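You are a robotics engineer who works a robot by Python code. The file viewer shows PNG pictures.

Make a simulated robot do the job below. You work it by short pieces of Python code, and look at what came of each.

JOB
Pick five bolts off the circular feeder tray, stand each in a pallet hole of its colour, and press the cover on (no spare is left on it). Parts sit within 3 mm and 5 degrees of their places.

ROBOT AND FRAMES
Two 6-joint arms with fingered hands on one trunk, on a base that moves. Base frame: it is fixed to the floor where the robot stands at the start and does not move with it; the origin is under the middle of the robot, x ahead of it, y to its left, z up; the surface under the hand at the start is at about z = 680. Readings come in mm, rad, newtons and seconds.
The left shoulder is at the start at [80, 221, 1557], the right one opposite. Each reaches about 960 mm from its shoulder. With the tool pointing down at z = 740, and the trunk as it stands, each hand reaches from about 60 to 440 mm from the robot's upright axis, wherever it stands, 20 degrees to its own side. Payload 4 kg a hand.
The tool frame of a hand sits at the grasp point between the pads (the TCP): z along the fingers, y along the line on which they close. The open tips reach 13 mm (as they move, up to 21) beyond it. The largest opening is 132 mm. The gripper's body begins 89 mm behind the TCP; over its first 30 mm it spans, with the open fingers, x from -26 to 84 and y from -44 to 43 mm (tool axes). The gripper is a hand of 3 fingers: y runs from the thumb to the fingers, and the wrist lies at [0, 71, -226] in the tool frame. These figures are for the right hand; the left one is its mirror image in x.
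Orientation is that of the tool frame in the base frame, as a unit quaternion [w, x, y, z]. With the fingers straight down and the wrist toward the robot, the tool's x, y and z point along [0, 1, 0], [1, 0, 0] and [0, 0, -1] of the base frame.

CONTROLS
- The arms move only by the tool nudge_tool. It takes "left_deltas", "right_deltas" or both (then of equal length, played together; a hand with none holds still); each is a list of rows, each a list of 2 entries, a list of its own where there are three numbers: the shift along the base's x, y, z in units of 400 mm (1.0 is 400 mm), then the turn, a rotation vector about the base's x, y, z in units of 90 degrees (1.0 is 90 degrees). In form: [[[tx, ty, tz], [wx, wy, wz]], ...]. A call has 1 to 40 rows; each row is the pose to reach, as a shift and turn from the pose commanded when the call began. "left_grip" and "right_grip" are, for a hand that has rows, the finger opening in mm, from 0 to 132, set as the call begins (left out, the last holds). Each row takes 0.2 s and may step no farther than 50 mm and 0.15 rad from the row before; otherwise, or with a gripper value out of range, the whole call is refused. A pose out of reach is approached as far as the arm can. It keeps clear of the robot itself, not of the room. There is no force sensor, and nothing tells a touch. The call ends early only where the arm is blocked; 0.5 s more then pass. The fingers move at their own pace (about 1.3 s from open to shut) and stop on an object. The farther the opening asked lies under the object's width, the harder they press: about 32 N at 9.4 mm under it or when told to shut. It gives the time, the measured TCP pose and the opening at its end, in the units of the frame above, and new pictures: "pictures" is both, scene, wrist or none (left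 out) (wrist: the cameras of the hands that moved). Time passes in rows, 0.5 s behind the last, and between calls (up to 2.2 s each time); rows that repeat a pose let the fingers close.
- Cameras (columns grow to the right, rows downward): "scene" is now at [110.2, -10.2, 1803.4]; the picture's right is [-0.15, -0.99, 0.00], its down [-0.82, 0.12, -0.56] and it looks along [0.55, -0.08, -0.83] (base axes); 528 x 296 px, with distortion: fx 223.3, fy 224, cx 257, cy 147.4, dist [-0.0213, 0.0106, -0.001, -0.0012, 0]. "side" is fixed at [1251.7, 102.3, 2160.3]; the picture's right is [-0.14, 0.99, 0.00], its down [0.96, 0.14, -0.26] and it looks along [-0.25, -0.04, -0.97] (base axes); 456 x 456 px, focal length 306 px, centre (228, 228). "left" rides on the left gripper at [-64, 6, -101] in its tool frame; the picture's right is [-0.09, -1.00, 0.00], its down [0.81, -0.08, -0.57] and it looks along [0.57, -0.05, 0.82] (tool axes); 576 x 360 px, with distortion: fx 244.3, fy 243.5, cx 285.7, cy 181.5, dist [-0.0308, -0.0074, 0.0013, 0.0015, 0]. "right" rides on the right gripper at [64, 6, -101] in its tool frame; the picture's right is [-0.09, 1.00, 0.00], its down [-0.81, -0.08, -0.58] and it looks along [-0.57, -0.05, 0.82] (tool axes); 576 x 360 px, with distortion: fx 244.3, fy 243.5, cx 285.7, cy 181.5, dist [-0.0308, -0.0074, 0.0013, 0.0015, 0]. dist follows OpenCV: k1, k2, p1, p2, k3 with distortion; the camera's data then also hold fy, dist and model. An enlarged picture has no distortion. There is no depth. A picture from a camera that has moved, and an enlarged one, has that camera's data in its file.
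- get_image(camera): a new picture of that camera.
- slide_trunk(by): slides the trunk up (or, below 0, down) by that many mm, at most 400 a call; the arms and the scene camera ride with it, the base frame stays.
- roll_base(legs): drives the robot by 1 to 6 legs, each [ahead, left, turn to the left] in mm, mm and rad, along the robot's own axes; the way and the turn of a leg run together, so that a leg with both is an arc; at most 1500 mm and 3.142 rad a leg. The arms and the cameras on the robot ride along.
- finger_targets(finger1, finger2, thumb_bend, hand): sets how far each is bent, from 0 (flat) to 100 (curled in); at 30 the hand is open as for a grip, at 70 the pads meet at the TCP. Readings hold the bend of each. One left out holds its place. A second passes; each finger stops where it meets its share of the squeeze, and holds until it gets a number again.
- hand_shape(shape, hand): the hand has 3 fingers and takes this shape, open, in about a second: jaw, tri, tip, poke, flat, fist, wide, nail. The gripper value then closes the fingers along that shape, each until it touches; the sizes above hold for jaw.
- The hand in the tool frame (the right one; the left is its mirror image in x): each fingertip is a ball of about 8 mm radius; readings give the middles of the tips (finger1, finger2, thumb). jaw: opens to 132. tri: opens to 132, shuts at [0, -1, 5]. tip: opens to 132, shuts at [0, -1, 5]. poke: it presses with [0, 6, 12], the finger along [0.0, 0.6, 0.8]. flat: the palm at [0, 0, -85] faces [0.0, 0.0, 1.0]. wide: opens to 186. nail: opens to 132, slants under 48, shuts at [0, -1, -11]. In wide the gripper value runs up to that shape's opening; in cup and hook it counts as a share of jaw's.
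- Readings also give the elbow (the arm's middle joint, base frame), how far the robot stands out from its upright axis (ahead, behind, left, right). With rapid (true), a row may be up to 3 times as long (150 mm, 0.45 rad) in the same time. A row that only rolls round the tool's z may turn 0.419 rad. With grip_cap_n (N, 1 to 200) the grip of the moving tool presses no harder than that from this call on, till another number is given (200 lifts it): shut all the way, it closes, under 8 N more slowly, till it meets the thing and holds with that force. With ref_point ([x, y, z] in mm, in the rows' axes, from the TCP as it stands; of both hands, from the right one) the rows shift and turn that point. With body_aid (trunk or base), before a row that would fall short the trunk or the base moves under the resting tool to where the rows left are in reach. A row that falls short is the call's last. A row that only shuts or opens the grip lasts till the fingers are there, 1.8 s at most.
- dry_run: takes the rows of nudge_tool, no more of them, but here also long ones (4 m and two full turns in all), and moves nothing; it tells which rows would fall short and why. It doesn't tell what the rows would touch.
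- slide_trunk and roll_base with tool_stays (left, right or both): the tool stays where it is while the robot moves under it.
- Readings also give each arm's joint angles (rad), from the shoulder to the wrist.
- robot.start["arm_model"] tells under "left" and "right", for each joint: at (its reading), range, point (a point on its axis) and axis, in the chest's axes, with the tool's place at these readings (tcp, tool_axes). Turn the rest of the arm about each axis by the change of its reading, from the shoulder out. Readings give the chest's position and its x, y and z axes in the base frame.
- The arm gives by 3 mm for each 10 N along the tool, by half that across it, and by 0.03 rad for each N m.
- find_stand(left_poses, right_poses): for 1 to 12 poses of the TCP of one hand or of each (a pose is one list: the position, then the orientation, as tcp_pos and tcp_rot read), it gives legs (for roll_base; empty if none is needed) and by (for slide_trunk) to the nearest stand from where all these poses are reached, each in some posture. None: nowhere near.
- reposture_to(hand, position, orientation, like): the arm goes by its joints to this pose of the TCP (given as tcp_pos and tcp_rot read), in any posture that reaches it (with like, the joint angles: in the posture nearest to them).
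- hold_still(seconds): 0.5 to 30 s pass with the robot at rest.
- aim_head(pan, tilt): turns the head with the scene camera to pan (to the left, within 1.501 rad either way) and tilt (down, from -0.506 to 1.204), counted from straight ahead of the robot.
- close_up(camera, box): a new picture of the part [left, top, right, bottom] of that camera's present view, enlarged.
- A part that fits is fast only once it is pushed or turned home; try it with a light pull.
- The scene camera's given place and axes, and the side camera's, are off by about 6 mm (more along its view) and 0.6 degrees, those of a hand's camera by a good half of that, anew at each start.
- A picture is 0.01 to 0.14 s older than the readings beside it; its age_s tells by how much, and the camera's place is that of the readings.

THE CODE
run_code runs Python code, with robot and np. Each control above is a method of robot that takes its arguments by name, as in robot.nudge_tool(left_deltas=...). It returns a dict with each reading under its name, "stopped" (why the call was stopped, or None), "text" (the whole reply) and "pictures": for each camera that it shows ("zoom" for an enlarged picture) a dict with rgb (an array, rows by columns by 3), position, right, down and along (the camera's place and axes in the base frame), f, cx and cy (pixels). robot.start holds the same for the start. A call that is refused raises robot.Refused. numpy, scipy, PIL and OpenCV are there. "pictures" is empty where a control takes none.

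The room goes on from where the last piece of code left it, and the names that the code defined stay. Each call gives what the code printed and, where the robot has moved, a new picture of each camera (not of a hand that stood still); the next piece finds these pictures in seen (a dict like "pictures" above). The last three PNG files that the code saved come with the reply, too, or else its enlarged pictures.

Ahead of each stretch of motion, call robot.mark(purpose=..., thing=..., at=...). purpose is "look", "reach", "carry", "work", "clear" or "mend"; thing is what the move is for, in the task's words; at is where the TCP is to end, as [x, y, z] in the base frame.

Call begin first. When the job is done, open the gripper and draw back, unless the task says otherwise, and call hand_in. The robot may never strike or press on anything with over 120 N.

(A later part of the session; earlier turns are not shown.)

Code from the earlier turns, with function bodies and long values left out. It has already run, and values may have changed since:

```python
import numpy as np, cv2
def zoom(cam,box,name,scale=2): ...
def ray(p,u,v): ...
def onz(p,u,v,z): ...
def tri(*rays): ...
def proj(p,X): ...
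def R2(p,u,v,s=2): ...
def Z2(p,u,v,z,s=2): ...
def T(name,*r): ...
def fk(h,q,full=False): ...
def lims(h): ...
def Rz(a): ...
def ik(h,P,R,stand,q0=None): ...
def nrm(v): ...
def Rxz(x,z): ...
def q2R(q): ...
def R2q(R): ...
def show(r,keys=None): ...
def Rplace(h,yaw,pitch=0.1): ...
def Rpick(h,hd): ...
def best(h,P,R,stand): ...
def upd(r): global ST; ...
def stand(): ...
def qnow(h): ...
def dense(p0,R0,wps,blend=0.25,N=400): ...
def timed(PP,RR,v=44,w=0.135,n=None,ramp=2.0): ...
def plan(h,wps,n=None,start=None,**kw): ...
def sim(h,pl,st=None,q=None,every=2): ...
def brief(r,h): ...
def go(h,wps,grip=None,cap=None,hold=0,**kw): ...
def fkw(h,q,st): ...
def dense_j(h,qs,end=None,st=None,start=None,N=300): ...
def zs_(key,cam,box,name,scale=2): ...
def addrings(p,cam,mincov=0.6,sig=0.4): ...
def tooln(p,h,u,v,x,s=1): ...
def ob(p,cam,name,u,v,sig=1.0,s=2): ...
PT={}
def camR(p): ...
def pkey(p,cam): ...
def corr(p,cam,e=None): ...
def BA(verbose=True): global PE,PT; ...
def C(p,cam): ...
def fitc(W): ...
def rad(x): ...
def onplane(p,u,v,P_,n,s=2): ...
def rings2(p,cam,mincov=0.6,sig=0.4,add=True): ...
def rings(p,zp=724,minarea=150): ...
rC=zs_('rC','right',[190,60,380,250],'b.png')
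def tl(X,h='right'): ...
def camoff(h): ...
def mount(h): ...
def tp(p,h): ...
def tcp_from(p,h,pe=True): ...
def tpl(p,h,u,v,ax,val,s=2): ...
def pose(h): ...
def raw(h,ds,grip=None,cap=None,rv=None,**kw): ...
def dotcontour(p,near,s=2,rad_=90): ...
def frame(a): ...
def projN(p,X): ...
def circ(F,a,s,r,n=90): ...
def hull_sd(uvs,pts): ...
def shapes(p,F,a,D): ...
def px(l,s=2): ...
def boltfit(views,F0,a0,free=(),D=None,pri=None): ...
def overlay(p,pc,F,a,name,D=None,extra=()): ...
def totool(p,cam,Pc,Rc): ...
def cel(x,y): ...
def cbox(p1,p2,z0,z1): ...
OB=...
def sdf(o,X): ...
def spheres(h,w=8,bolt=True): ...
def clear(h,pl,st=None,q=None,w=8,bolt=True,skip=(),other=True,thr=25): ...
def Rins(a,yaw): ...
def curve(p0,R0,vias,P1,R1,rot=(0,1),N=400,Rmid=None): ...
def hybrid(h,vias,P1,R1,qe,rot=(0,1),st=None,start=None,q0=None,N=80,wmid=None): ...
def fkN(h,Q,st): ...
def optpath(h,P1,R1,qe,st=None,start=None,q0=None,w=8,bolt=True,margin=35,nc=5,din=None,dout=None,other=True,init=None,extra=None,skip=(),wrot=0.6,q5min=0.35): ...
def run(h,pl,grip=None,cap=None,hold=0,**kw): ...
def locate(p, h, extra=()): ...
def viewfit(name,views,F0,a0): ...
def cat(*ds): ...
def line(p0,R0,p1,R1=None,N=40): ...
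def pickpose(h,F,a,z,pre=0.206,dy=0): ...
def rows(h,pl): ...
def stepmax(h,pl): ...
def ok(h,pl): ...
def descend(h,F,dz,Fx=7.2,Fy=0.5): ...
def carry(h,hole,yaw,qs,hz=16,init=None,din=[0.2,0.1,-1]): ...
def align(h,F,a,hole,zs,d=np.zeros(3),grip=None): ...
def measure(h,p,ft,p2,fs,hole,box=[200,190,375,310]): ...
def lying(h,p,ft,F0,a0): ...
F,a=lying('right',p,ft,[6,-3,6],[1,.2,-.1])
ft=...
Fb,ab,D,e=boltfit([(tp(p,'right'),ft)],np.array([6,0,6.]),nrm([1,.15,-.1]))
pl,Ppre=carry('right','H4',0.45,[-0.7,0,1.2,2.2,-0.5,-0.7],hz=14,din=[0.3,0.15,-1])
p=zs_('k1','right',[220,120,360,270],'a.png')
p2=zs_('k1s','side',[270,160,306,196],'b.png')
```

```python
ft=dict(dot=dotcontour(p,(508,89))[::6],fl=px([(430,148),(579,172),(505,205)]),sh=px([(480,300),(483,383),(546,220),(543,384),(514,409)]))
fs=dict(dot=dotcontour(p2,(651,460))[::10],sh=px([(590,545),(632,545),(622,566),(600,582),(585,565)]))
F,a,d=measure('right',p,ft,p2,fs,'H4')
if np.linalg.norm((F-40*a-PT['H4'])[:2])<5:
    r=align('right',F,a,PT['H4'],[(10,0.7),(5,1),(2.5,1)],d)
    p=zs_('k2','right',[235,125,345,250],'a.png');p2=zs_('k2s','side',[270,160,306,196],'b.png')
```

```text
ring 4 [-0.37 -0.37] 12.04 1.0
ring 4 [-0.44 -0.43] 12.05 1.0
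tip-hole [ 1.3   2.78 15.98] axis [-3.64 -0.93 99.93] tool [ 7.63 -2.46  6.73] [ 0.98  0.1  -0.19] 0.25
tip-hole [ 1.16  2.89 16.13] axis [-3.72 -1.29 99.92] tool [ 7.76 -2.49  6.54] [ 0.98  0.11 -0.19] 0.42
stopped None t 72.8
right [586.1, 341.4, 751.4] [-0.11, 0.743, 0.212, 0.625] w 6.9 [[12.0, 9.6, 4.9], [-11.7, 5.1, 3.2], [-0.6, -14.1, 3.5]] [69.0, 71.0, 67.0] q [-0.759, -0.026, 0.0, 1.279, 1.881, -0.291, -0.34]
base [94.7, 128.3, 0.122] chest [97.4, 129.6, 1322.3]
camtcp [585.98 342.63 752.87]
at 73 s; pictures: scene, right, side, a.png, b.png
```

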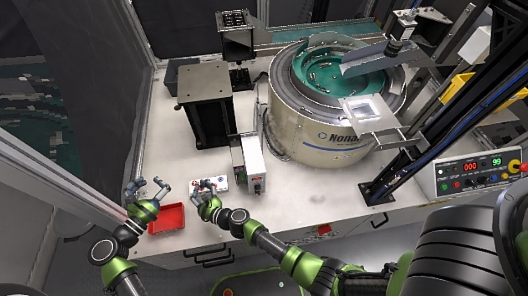

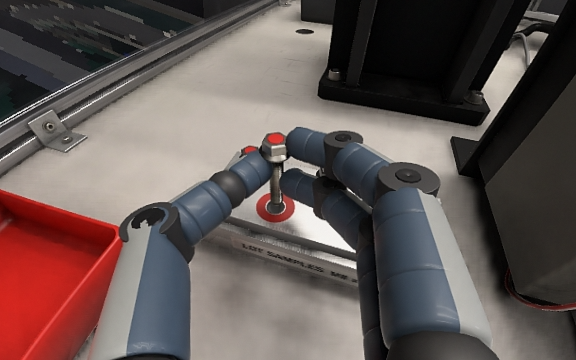

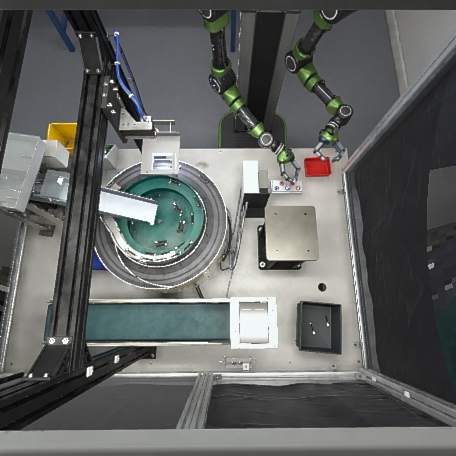

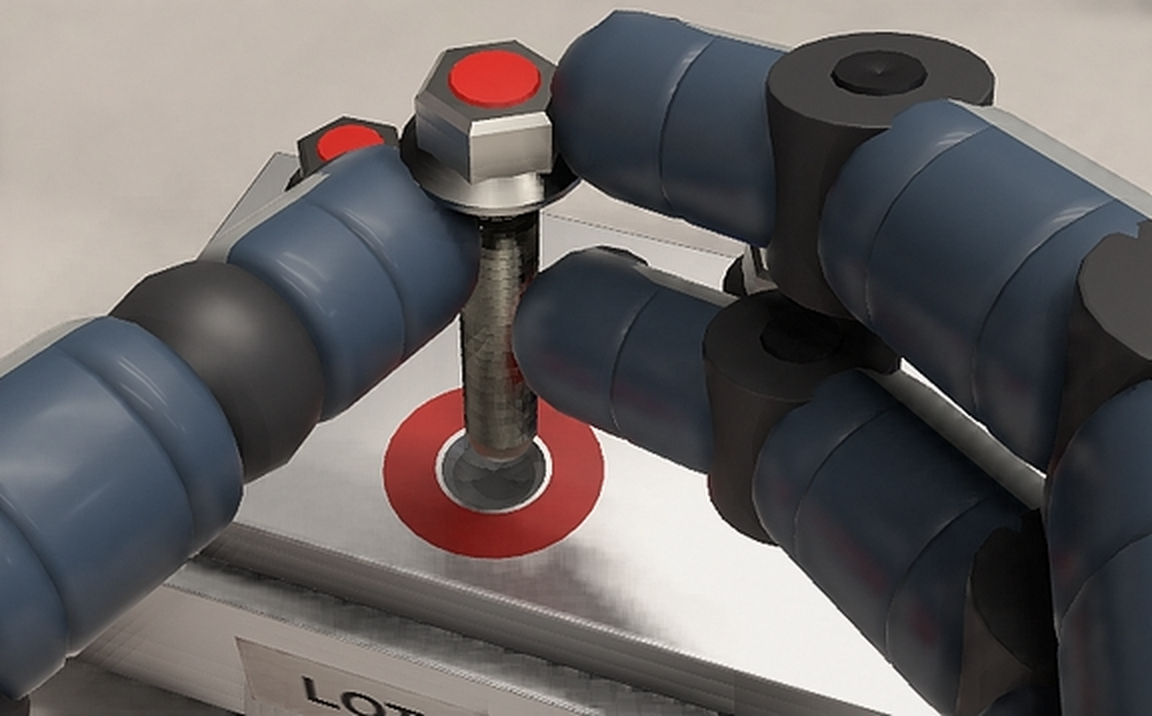

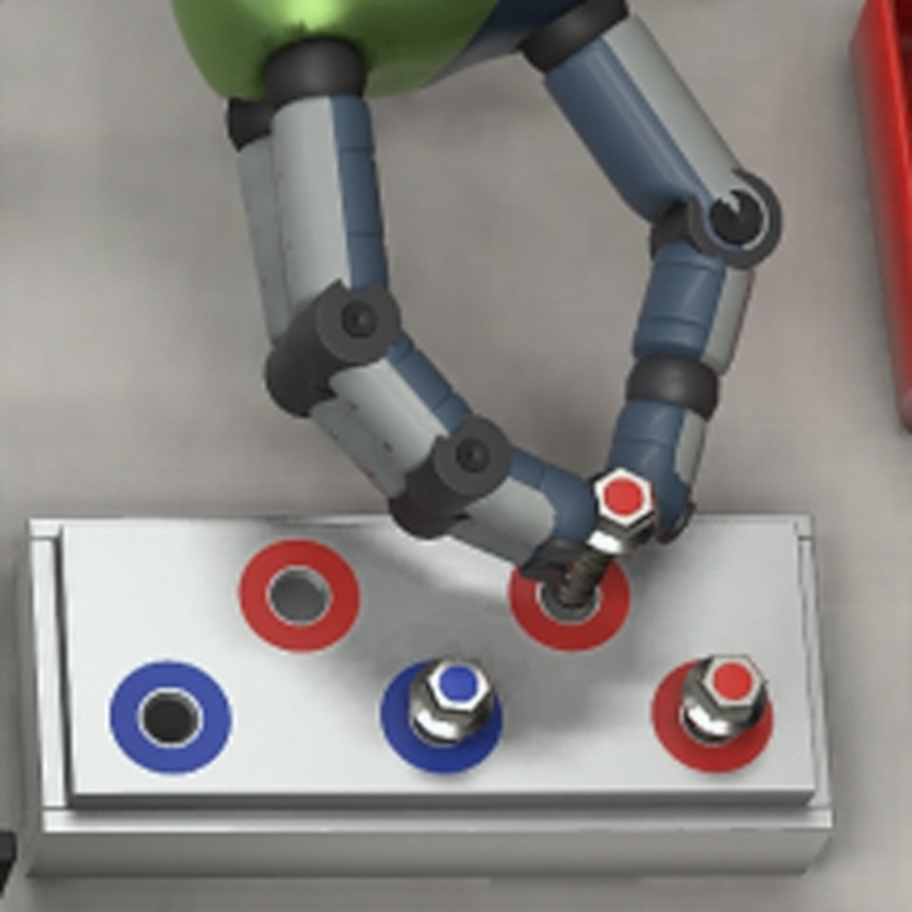

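```python
ft=dict(dot=dotcontour(p,(494,78))[::6],fl=px([(400,145),(580,178),(490,217)]),sh=px([(461,330),(465,430),(540,230),(537,428),(502,462)]))
fs=dict(dot=dotcontour(p2,(623,496))[::10],sh=px([(604,570),(592,593),(572,609),(557,592)]))
F,a,d=measure('right',p,ft,p2,fs,'H4',box=[220,160,340,260])
off=F-40*a-PT['H4']
if np.linalg.norm(off[:2])<1.9:
    c=-off*[0.75,0.75,0];dz=off[2]+10
    r=raw('right',[c+[0,0,-1.5],c+[0,0,-dz*.42],c+[0,0,-dz*.75],c+[0,0,-dz]])
    p=zs_('k3','right',[235,125,345,250],'a.png')
```

```text
ring 4 [-0.78  0.55] 12.09 0.83
ring 4 [-0.8  0.5] 12.1 0.83
tip-hole [ 1.49 -0.28  3.28] axis [ -0.11   0.16 100.  ] tool [ 7.57 -2.46  6.69] [ 0.98  0.1  -0.19] 0.24
tip-hole [ 1.47 -0.19  3.18] axis [  0.21   0.18 100.  ] tool [ 7.5  -2.5   6.85] [ 0.98  0.1  -0.19] 0.42
stopped None t 74.0
right [584.8, 342.5, 738.0] [-0.11, 0.743, 0.212, 0.625] w 6.3 [[12.0, 9.6, 4.9], [-11.9, 4.9, 5.2], [0.4, -12.8, 4.6]] [69.0, 71.0, 67.0] q [-0.766, -0.014, 0.0, 1.223, 2.026, -0.302, -0.489]
base [94.7, 128.3, 0.122] chest [97.4, 129.6, 1322.3]
camtcp [584.64 342.74 738.83]
at 74 s; pictures: scene, right, side, a.png
```

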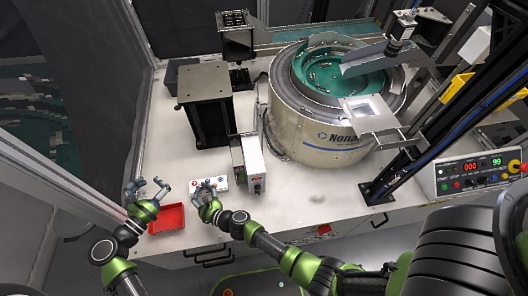

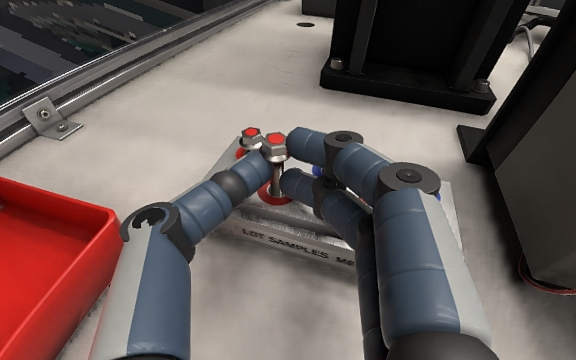

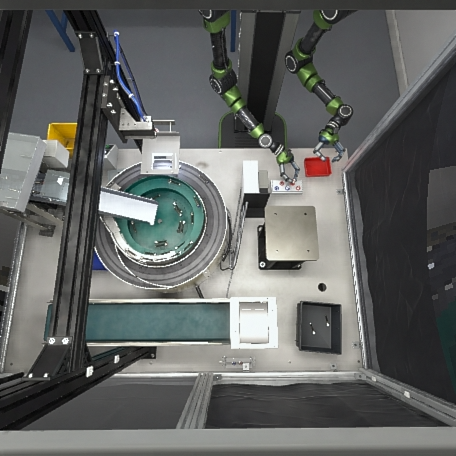

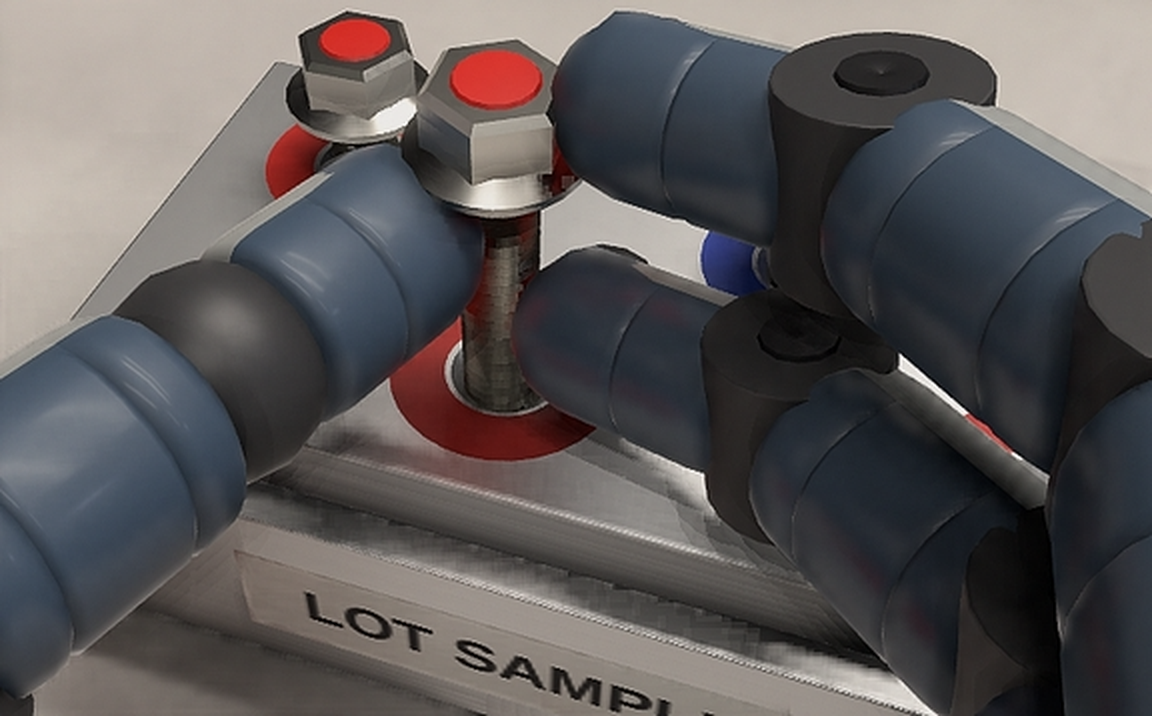

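```python
robot.mark(purpose='clear',thing='red bolt',at=[545,-110,975])
r=raw('right',[[0,0,0],[0,0,0]],grip=25)
OB['h4']=('c',PT['H4'][:2],9,PT['H4'][2]+19)
p=zs_('k4','right',[235,125,345,250],'a.png')
sd4=zs_('sd4','side',[175,155,215,195],'b.png')
st=stand();print(st)
F2_=np.array([755.5,-48.3,990]);a2_=nrm([0.57,0.82,0.1])
for pre in (-0.2,0,0.1,0.2,0.3):
    Ph,Rh=pickpose('left',F2_,a2_,994,pre=pre)
    for s6 in (2.8,-2.8):
        q,e,pts=ik('left',Ph,Rh,st,[-0.6,0.8,0.8,0,-1.1,s6]);print('B2',pre,q,round(e,1))
for F_,a_ in [((712,-113,990),(0.0,1,0.1)),((718,-100,990),(0.3,0.95,0.1))]:
  for pre in (0,0.2):
    Ph,Rh=pickpose('left',F_,nrm(a_),994,pre=pre)
    q,e,pts=ik('left',Ph,Rh,st,[-0.6,0.8,0.8,0,-1.1,-2.8]);print('B0',F_,pre,q,round(e,1))
for yaw,pp in [(-0.35,(545,-110,975)),(-0.1,(560,-90,975)),(0.1,(570,-60,975))]:
    for sd_ in ([0,-0.5,2,1.5,-0.5,0],[0,-0.5,2,0,-0.5,1.5]):
        q,e,pts=ik('right',pp,Rplace('right',yaw),st,sd_);print('park',yaw,q,round(e,1),Rz(-st[2])@(pts[2]-[st[0],st[1],0]))
```

```text
stopped None t 75.4
right [584.7, 342.4, 737.9] [-0.11, 0.743, 0.212, 0.625] w 26.5 [[12.0, 19.4, 5.1], [-11.4, 20.2, 4.2], [0.2, -21.7, 4.1]] [63.0, 63.0, 62.0] q [-0.766, -0.014, 0.0, 1.223, 2.025, -0.304, -0.487]
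base [94.7, 128.3, 0.122] chest [97.4, 129.5, 1322.3]
camtcp [584.63 342.64 738.72]
(94.7, 128.3, 0.122, 1322.3)
B2 -0.2 [-0.69  0.97  0.94  0.1  -1.2   3.  ] 61.5
B2 -0.2 [-0.74  0.96  0.95 -0.14 -1.23 -2.93] 0.0
B2 0 [-0.7   0.95  0.96  0.1  -1.22  3.  ] 22.9
B2 0 [-0.74  0.95  0.96 -0.09 -1.22 -3.  ] 25.8
B2 0.1 [-0.71  0.95  0.97  0.1  -1.23  3.  ] 3.6
B2 0.1 [-0.75  0.95  0.96 -0.09 -1.22 -3.  ] 45.2
B2 0.2 [-0.7   0.95  0.97  0.16 -1.24  2.91] 0.0
B2 0.2 [-0.75  0.95  0.96 -0.09 -1.22 -3.  ] 64.6
B2 0.3 [-0.69  0.96  0.96  0.23 -1.26  2.8 ] 0.0
B2 0.3 [-0.76  0.95  0.97 -0.09 -1.21 -3.  ] 84.0
B0 (712, -113, 990) 0 [-0.89  1.07  0.74 -0.48 -1.3  -2.36] 0.0
B0 (712, -113, 990) 0.2 [-0.87  1.02  0.84 -0.36 -1.26 -2.58] 0.0
B0 (718, -100, 990) 0 [-0.85  0.98  0.91 -0.28 -1.25 -2.72] 0.0
B0 (718, -100, 990) 0.2 [-0.83  0.96  0.95 -0.13 -1.23 -2.94] 0.0
park -0.35 [ 0.3  -0.77  2.36  1.37 -0.54  0.25] 0.0 [-141.84 -150.96 1025.63]
park -0.35 [ 0.3  -0.77  2.36  1.37 -0.54  0.25] 0.0 [-141.84 -150.96 1025.63]
park -0.1 [ 0.55 -0.67  2.33  1.43 -1.04  0.21] 0.0 [ -93.09 -113.83 1004.92]
park -0.1 [ 0.55 -0.67  2.33  1.43 -1.04  0.21] 0.0 [ -93.09 -113.83 1004.92]
park 0.1 [ 0.57 -0.59  2.29  1.44 -1.26  0.23] 0.0 [ -67.07 -125.33  988.63]
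park 0.1 [ 0.57 -0.59  2.29  1.44 -1.26  0.23] 0.0 [ -67.07 -125.33  988.63]
at 75 s; pictures: scene, right, side, a.png, b.png
```

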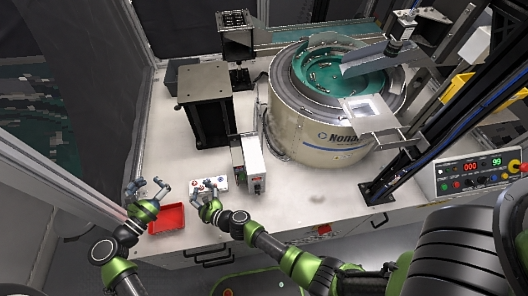

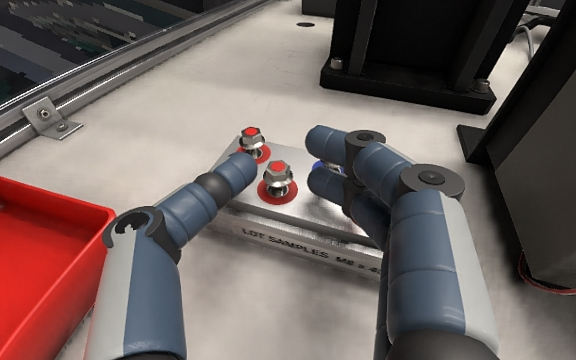

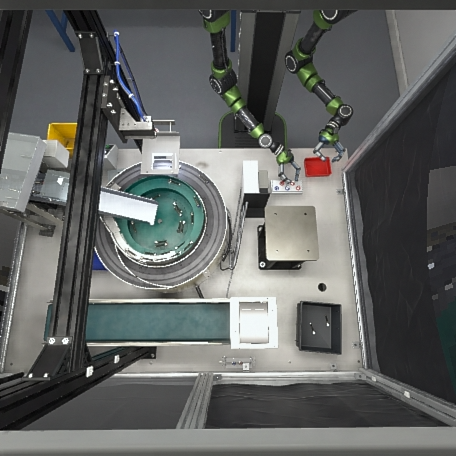

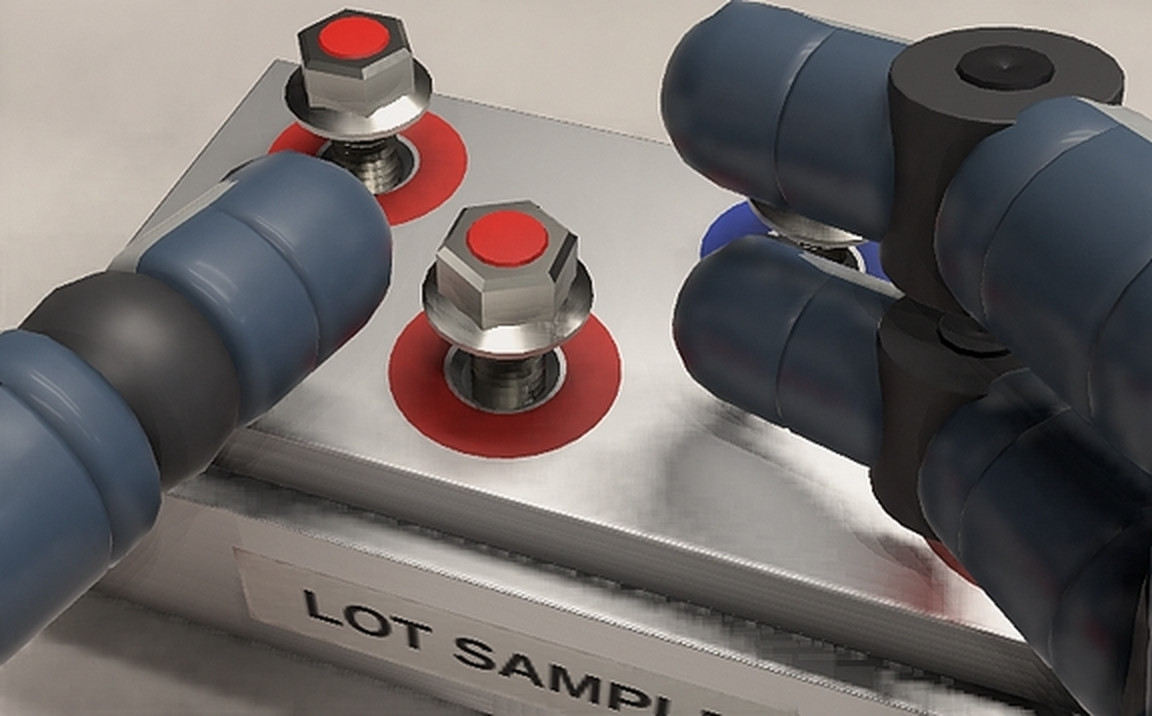

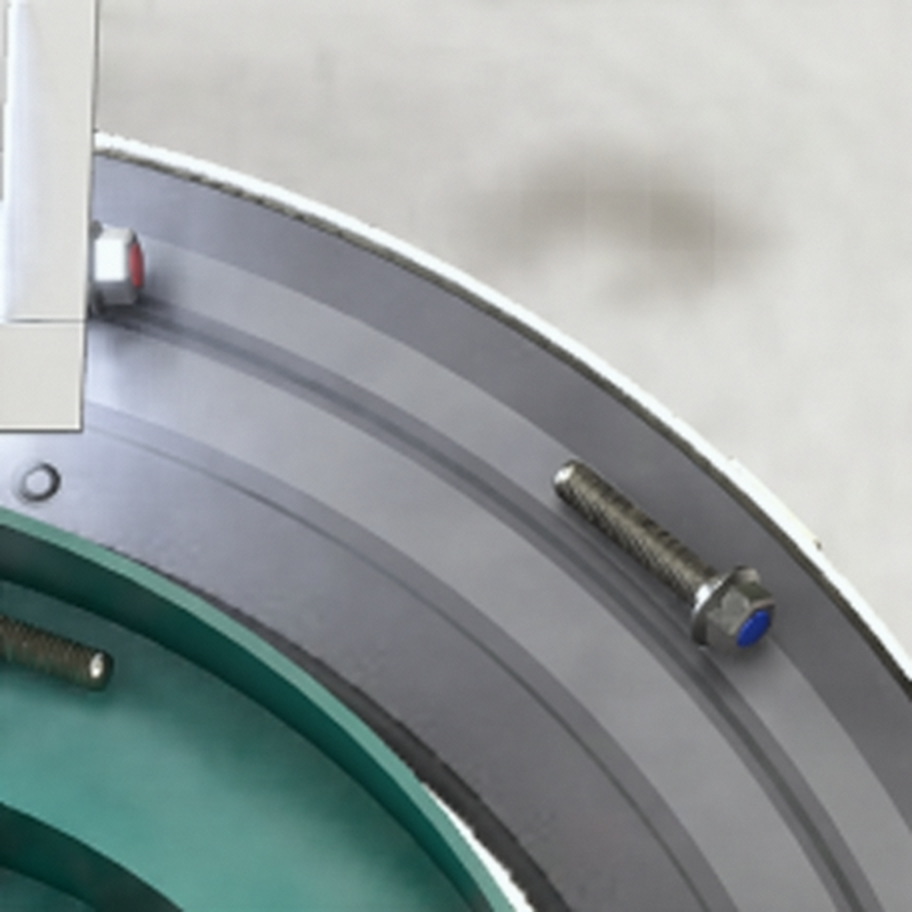

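```python
sd4c=corr(sd4,'side');d2=Z2(sd4c,753,627,990.8);t2=Z2(sd4c,563,474,986);print(d2,t2,np.linalg.norm(d2-t2),PT['B2d'])
a2_=nrm(d2-t2);F2_=d2-7.85*a2_
PhL,RhL=pickpose('left',F2_,a2_,1018,pre=0.23)
qeL,e,_=ik('left',PhL,RhL,stand(),[-0.7,0.95,0.97,0.16,-1.24,2.9]);print(PhL,qeL,e)
Ppk,Rpk=np.array([545,-115,975.]),Rplace('right',-0.35)
p0,R0=pose('right');pu=p0+[-3,-1,24]
dnR=cat(line(p0,R0,pu),optpath('right',Ppk,Rpk,[0.3,-0.77,2.36,1.37,-0.54,0.25],start=(pu,R0),w=25,bolt=False,dout=[-0.5,-0.2,1],q5min=0.3))
plR=timed(*dnR);print(plR[0][::2].round(0));QR=clear('right',plR,w=25,bolt=False,thr=45);print(QR[::3]);ok('right',plR)
dnL=optpath('left',PhL,RhL,qeL,w=30,bolt=False,din=[0,0,-1],other=(Ppk,Rpk))
plL=timed(*dnL);print(plL[0][::2].round(0));QL=clear('left',plL,w=30,bolt=False,thr=45,other=False);print(QL[::3])
```

```text
[760.05 -40.79 990.8 ] [733.24 -80.01 986.  ] 47.75221347857065 [759.26 -41.1  989.55]
[ 751.26  -51.93 1018.  ] [-0.69  0.98  0.99  0.17 -1.29  2.9 ] 1.1309472270333105e-12
[[ 583.  342.  749.]
 [ 542.  311.  797.]
 [ 502.  241.  827.]
 [ 485.  165.  865.]
 [ 487.  117.  888.]
 [ 497.   91.  900.]
 [ 494.   48.  918.]
 [ 523.  -15.  948.]
 [ 535.  -94.  970.]
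 [ 545. -115.  975.]]
rows 19 ikerr 0.0 maxdq [0.54 0.12 0.15 0.17 0.59 0.18] qend [ 0.34 -0.76  2.36  1.38 -0.58  0.24]
{'table': (44.5, 0, 18), 'white': (33.9, 5, 1), 'bin': (37.6, 0, 13), 'pallet': (13.9, 0, 5), 'h5': (24.2, 0, 10), 'h3': (8.7, 0, 5), 'h4': (8.1, 0, 10)}
[[-0.76 -0.03  1.27  1.93 -0.29 -0.39]
 [-0.75 -0.32  1.7   1.62 -0.35 -0.08]
 [-0.27 -0.6   2.03  1.47 -0.92  0.03]
 [-0.37 -0.73  2.17  1.43 -0.51  0.13]
 [-0.78 -0.77  2.2   1.44  0.29  0.2 ]
 [ 0.3  -0.8   2.37  1.4  -0.77  0.2 ]
 [ 0.34 -0.76  2.36  1.38 -0.58  0.24]]
right hand would fall short: row 16, 17, 18, 19 (row 16: the arm would meet the robot's body; short by 12.0 mm and 0.017 rad; no clear posture reaches the last pose from here; it does with the base 100.0 mm ahead and 0.0 to the left; it does with the tool turned by [-0.087, -0.175, -0.192] rad about the base axes; with body_aid the robot looks for a place from which the rows are in reach)
[[ 558.  467.  905.]
 [ 603.  411.  919.]
 [ 642.  337.  937.]
 [ 674.  260.  957.]
 [ 701.  182.  978.]
 [ 723.  102.  999.]
 [ 740.   22. 1024.]
 [ 750.  -43. 1034.]
 [ 751.  -52. 1018.]]
rows 17 ikerr 0.0 maxdq [0.14 0.12 0.18 0.12 0.04 0.24] qend [-0.69  0.98  0.99  0.17 -1.29  2.9 ]
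{'feeder': (23.0, 16, 0), 'bowl': (22.5, 16, 11)}
[[ 0.59 -0.38  1.98  1.46 -1.32  0.15]
 [ 0.21 -0.24  2.11  1.16 -1.21  0.8 ]
 [-0.15  0.    2.1   0.81 -1.21  1.5 ]
 [-0.42  0.32  1.91  0.52 -1.3   2.08]
 [-0.61  0.67  1.53  0.3  -1.35  2.53]
 [-0.69  0.96  1.04  0.18 -1.3   2.87]]
at 75 s; pictures: scene, side
```

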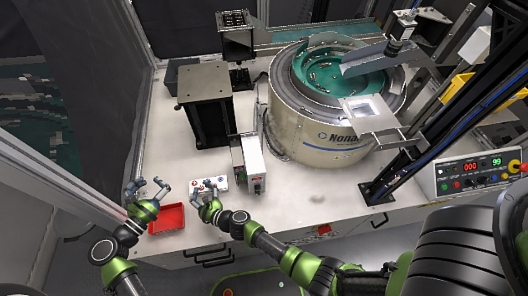

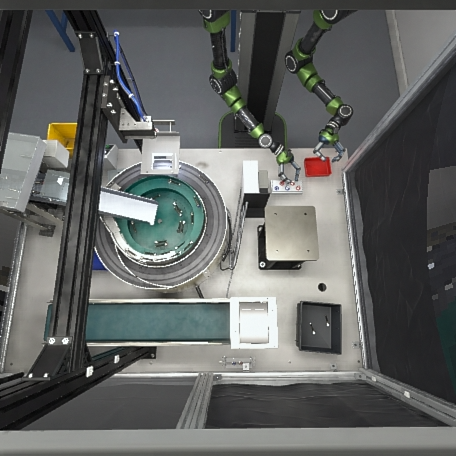

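```python
Ppk,Rpk=np.array([600,-115,965.]),Rplace('right',-0.3)
qpk,e,pts=ik('right',Ppk,Rpk,stand(),[0.3,-0.77,2.36,1.37,-0.54,0.25]);print(qpk,e,Rz(-st[2])@(pts[2]-[st[0],st[1],0]))
dnR=cat(line(p0,R0,pu),optpath('right',Ppk,Rpk,qpk,start=(pu,R0),w=25,bolt=False,dout=[-0.3,-0.2,1],q5min=0.3,init=[0,0.15,0.35,0,-0.2,0]))
plR=timed(*dnR);print(plR[0][::2].round(0));QR=clear('right',plR,w=25,bolt=False,thr=45);print(QR[::2]);ok('right',plR)
```

```text
[ 0.34 -0.59  2.26  1.3  -0.64  0.35] 3.7953140076397657e-13 [ -86.18 -160.56  989.46]
[[ 583.  342.  749.]
 [ 563.  321.  815.]
 [ 539.  275.  880.]
 [ 535.  209.  929.]
 [ 551.  130.  951.]
 [ 569.   49.  954.]
 [ 585.  -33.  959.]
 [ 598. -105.  964.]]
rows 16 ikerr 0.0 maxdq [0.14 0.08 0.15 0.17 0.05 0.18] qend [ 0.34 -0.59  2.26  1.3  -0.64  0.35]
{'table': (44.1, 0, 18), 'white': (33.9, 6, 6), 'grey': (35.0, 5, 5), 'bin': (37.3, 0, 13), 'pallet': (13.5, 0, 5), 'fbrk': (42.5, 15, 3), 'h5': (24.0, 0, 10), 'h3': (8.6, 0, 5), 'h4': (7.8, 0, 10)}
[[-0.76 -0.03  1.26  1.93 -0.29 -0.39]
 [-0.77 -0.16  1.55  1.71 -0.28 -0.16]
 [-0.74 -0.33  1.82  1.61 -0.28 -0.06]
 [-0.65 -0.47  2.04  1.51 -0.29  0.04]
 [-0.45 -0.57  2.16  1.45 -0.34  0.12]
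 [-0.19 -0.63  2.22  1.42 -0.44  0.18]
 [ 0.08 -0.64  2.25  1.36 -0.53  0.26]
 [ 0.31 -0.6   2.26  1.3  -0.63  0.34]]
right hand would fall short: row 14, 15, 16 (row 14: the arm would meet the robot's body; short by 7.0 mm and 0.017 rad; the last pose is in reach with the trunk moved by 250.0 mm; with body_aid the robot looks for a place from which the rows are in reach)
at 75 s; pictures: scene, side
```

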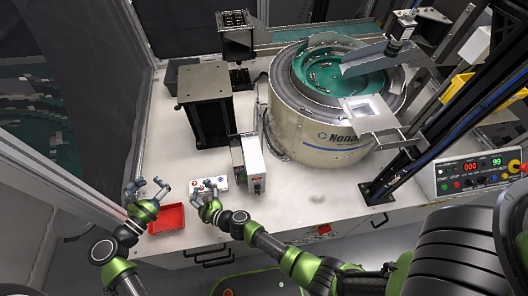

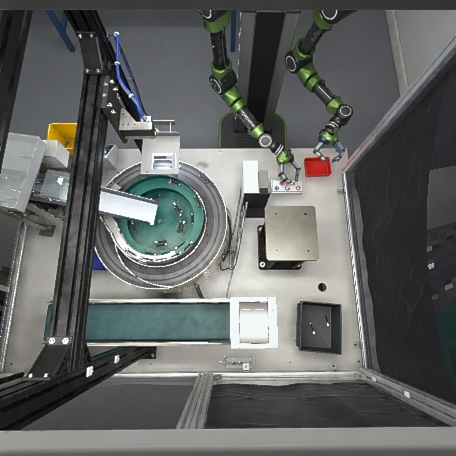

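```python
Ppk,Rpk=np.array([597,-62,960.]),Rplace('right',-0.37)
qpk,e,pts=ik('right',Ppk,Rpk,stand(),[0.0,-0.6,2.26,1.3,-0.4,0.3]);print(qpk,e,Rz(-st[2])@(pts[2]-[st[0],st[1],0]))
dnR=cat(line(p0,R0,pu),optpath('right',Ppk,Rpk,qpk,start=(pu,R0),w=25,bolt=False,dout=[-0.3,-0.2,1],q5min=0.28,init=[0,0.15,0.35,0,-0.1,0]))
plR=timed(*dnR);print(plR[0][::2].round(0));QR=clear('right',plR,w=25,bolt=False,thr=45);print(QR[::2])
dnL=optpath('left',PhL,RhL,qeL,w=30,bolt=False,din=[0,0,-1],other=(Ppk,Rpk))
plL=timed(*dnL,n=21);QL=clear('left',plL,w=30,bolt=False,thr=45,other=False);print(stepmax('left',plL),stepmax('right',plR))
def both(plR,plL,delayR=0,delayL=0):
    z=[[0,0,0],[0,0,0]];a=[z]*delayR+rows('right',plR);b=[z]*delayL+rows('left',plL);n=max(len(a),len(b))
    return a+[a[-1]]*(n-len(a)),b+[b[-1]]*(n-len(b))
def allsph(h,Q,w):
    L=spheres(h,w,False);P,R,pts=fkN(h,Q,stand())
    X=np.concatenate([np.einsum('nij,kj->nki',R,L[:,:3])+P[:,None]]+[(pts[2]+(pts[4]-pts[2])*t)[:,None] for t in(0,.2,.4,.6,.8)],1);return X,np.r_[L[:,3],62,55,45,40,42]
XR,rR=allsph('right',QR,25);XL,rL=allsph('left',QL,60)
for dl in (4,6,8):
    print(dl,min((np.linalg.norm(XR[min(i,len(XR)-1)][:,None]-XL[min(max(i-dl,0),len(XL)-1)][None],axis=2)-rR[:,None]-rL).min() for i in range(30)))
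aR,aL=both(plR,plL,0,7);t=robot.dry_run(right_deltas=aR,left_deltas=aL)['text'];print(t)
```

```text
[-0.08 -0.6   2.25  0.66 -0.21  0.97] 2.0427080903296566e-11 [ -98.74 -234.61  991.  ]
[[583. 342. 749.]
 [563. 322. 813.]
 [540. 276. 876.]
 [537. 213. 927.]
 [554. 137. 947.]
 [573.  58. 951.]
 [590. -22. 957.]
 [597. -62. 960.]]
rows 15 ikerr 0.0 maxdq [0.1  0.08 0.15 0.19 0.03 0.2 ] qend [-0.08 -0.6   2.25  0.66 -0.21  0.97]
{'table': (43.9, 0, 18), 'white': (34.1, 6, 6), 'grey': (33.5, 5, 5), 'bin': (37.2, 0, 13), 'pallet': (13.3, 0, 5), 'h5': (23.9, 0, 10), 'h3': (8.5, 0, 5), 'h4': (7.6, 0, 10)}
[[-0.76 -0.03  1.26  1.94 -0.29 -0.39]
 [-0.78 -0.16  1.55  1.65 -0.24 -0.09]
 [-0.78 -0.32  1.83  1.46 -0.21  0.11]
 [-0.7  -0.46  2.04  1.25 -0.21  0.33]
 [-0.55 -0.55  2.16  1.07 -0.21  0.52]
 [-0.37 -0.6   2.22  0.92 -0.21  0.69]
 [-0.18 -0.61  2.25  0.75 -0.21  0.88]
 [-0.08 -0.6   2.25  0.66 -0.21  0.97]]
rows 21 ikerr 0.0 maxdq [0.11 0.1  0.15 0.09 0.03 0.19] qend [-0.69  0.98  0.99  0.17 -1.29  2.9 ]
{'feeder': (23.0, 20, 0), 'bowl': (22.5, 20, 11)}
[33.71  0.11] [40.76  0.11]
4 81.03750793108486
6 81.03750793108486
8 81.03750793108486
every row is in reach
left fingertips at the last pose, as now bent (base frame): [[746.0, -28.0, 1027.0], [728.0, -44.0, 1027.0], [767.0, -69.0, 1028.0]]
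right fingertips at the last pose, as now bent (base frame): [[596.0, -85.0, 971.0], [594.0, -84.0, 947.0], [609.0, -45.0, 959.0]]
at 75 s; pictures: scene, side
```

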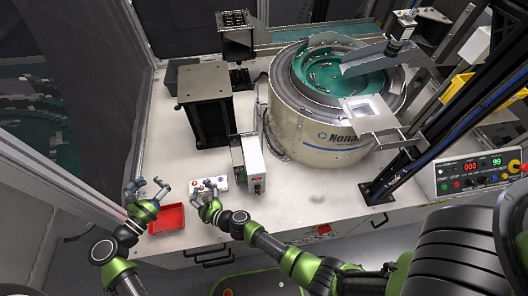

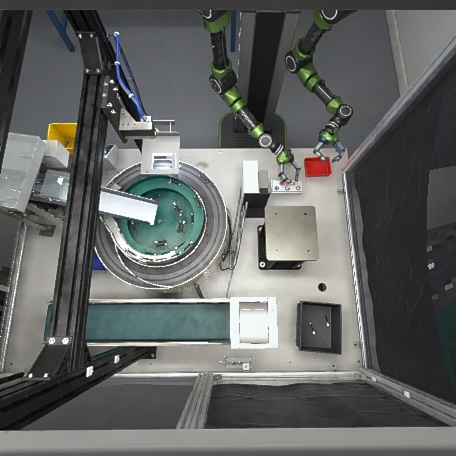

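```python
robot.mark(purpose='reach',thing='blue bolt',at=[751,-52,994])
upd(robot.hand_shape(shape='jaw',hand='left'))
aR,aL=both(plR,plL,0,5)
r=upd(robot.nudge_tool(right_deltas=aR,left_deltas=aL,left_grip=25));brief(r,['left','right'])
p=zs_('b2a','left',[196,60,386,250],'a.png')
pv=zs_('v0','right',[230,0,430,110],'b.png')
```

```text
stopped None t 82.8
left [749.3, -51.3, 1016.4] [0.002, -0.363, 0.932, 0.001] w 26.1 [[-11.7, 19.8, 4.6], [12.2, 19.9, 4.9], [-0.5, -20.9, 4.1]] [63.0, 63.0, 62.0] q [-0.696, 0.956, 0.0, 1.038, 0.164, -1.314, 2.901]
right [597.6, -64.0, 957.0] [0.123, 0.729, -0.138, 0.659] w 26.6 [[12.0, 19.4, 5.1], [-11.4, 20.2, 4.2], [0.2, -21.7, 4.1]] [63.0, 63.0, 62.0] q [-0.08, -0.604, 0.0, 2.251, 0.691, -0.195, 0.944]
base [94.7, 128.3, 0.122] chest [98.3, 125.8, 1321.2]
at 83 s; pictures: scene, right, left, side, a.png, b.png
```

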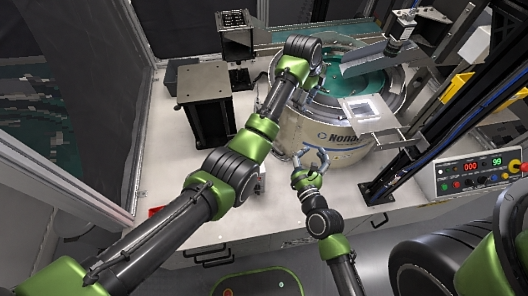

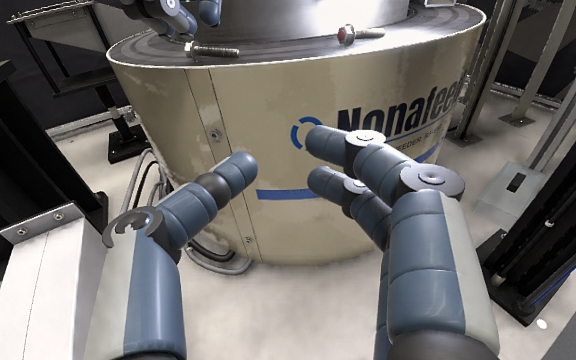

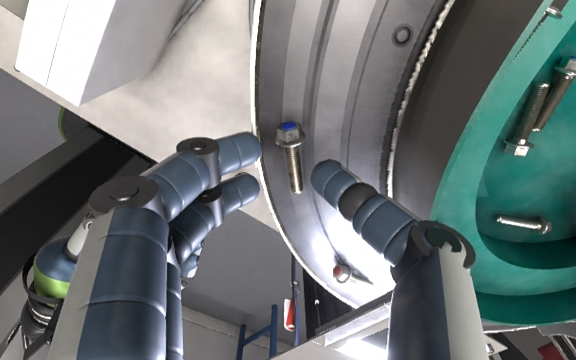

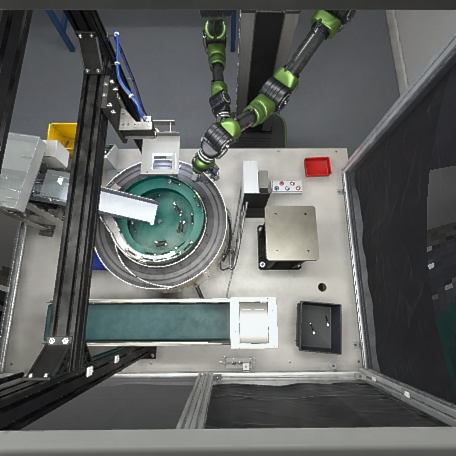

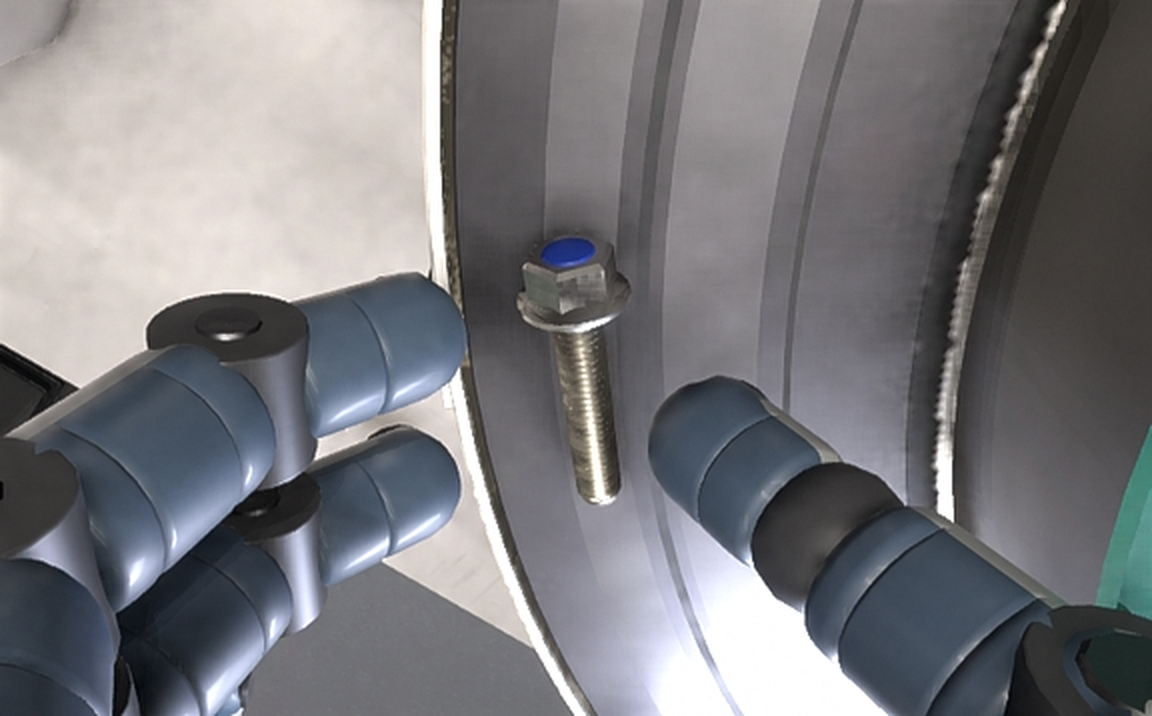

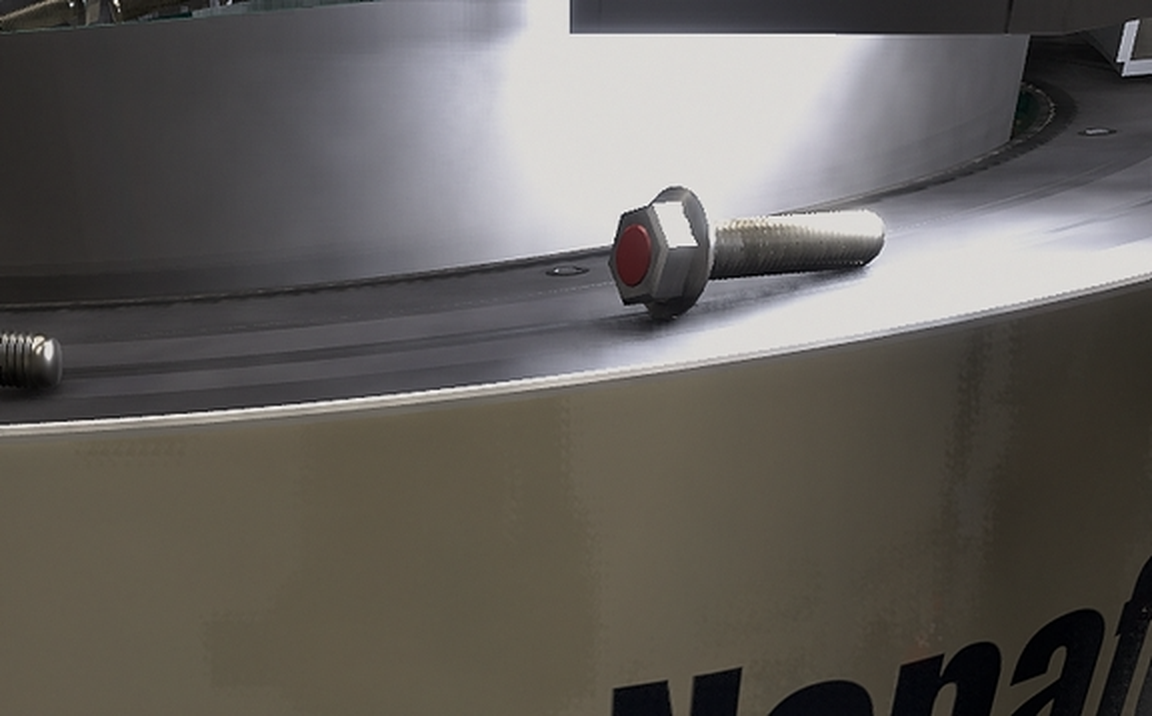

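```python
pw=zs_('b2w','left',[290,0,450,110],'a.png');px_=zs_('b2x','left',[280,240,430,360],'b.png')
pcov=zs_('cov1','right',[456,130,576,260],'c.png')
ob(p,'left','B2d',568,251);ob(sd4,'side','B2d',753,627);ob(pv,'right','B0d',632,255);ob(pv,'right','rs1',567,271);ob(sd4,'side','rs1',39,482);ob(sd4,'side','fc',82,430)
for nm,u,v,x in [('f1',412,328,-12),('f2',410,476,12),('t',706,434,0)]:print(nm,tpl(p,'left',u,v,0,x))
for nm,u,v,x in [('f1',712,305,12),('f2',714,452,-12),('t',420,402,0)]:print('R',nm,tpl(rC,'right',u,v,0,x))
```

```text
f1 [-12.    17.86   4.2 ]
f2 [12.   18.42  5.88]
t [  0.   -21.08   3.88]
R f1 [12.   20.28  6.55]
R f2 [-12.    20.56   7.33]
R t [  0.   -20.92   7.53]
at 83 s; pictures: a.png, b.png, c.png
```

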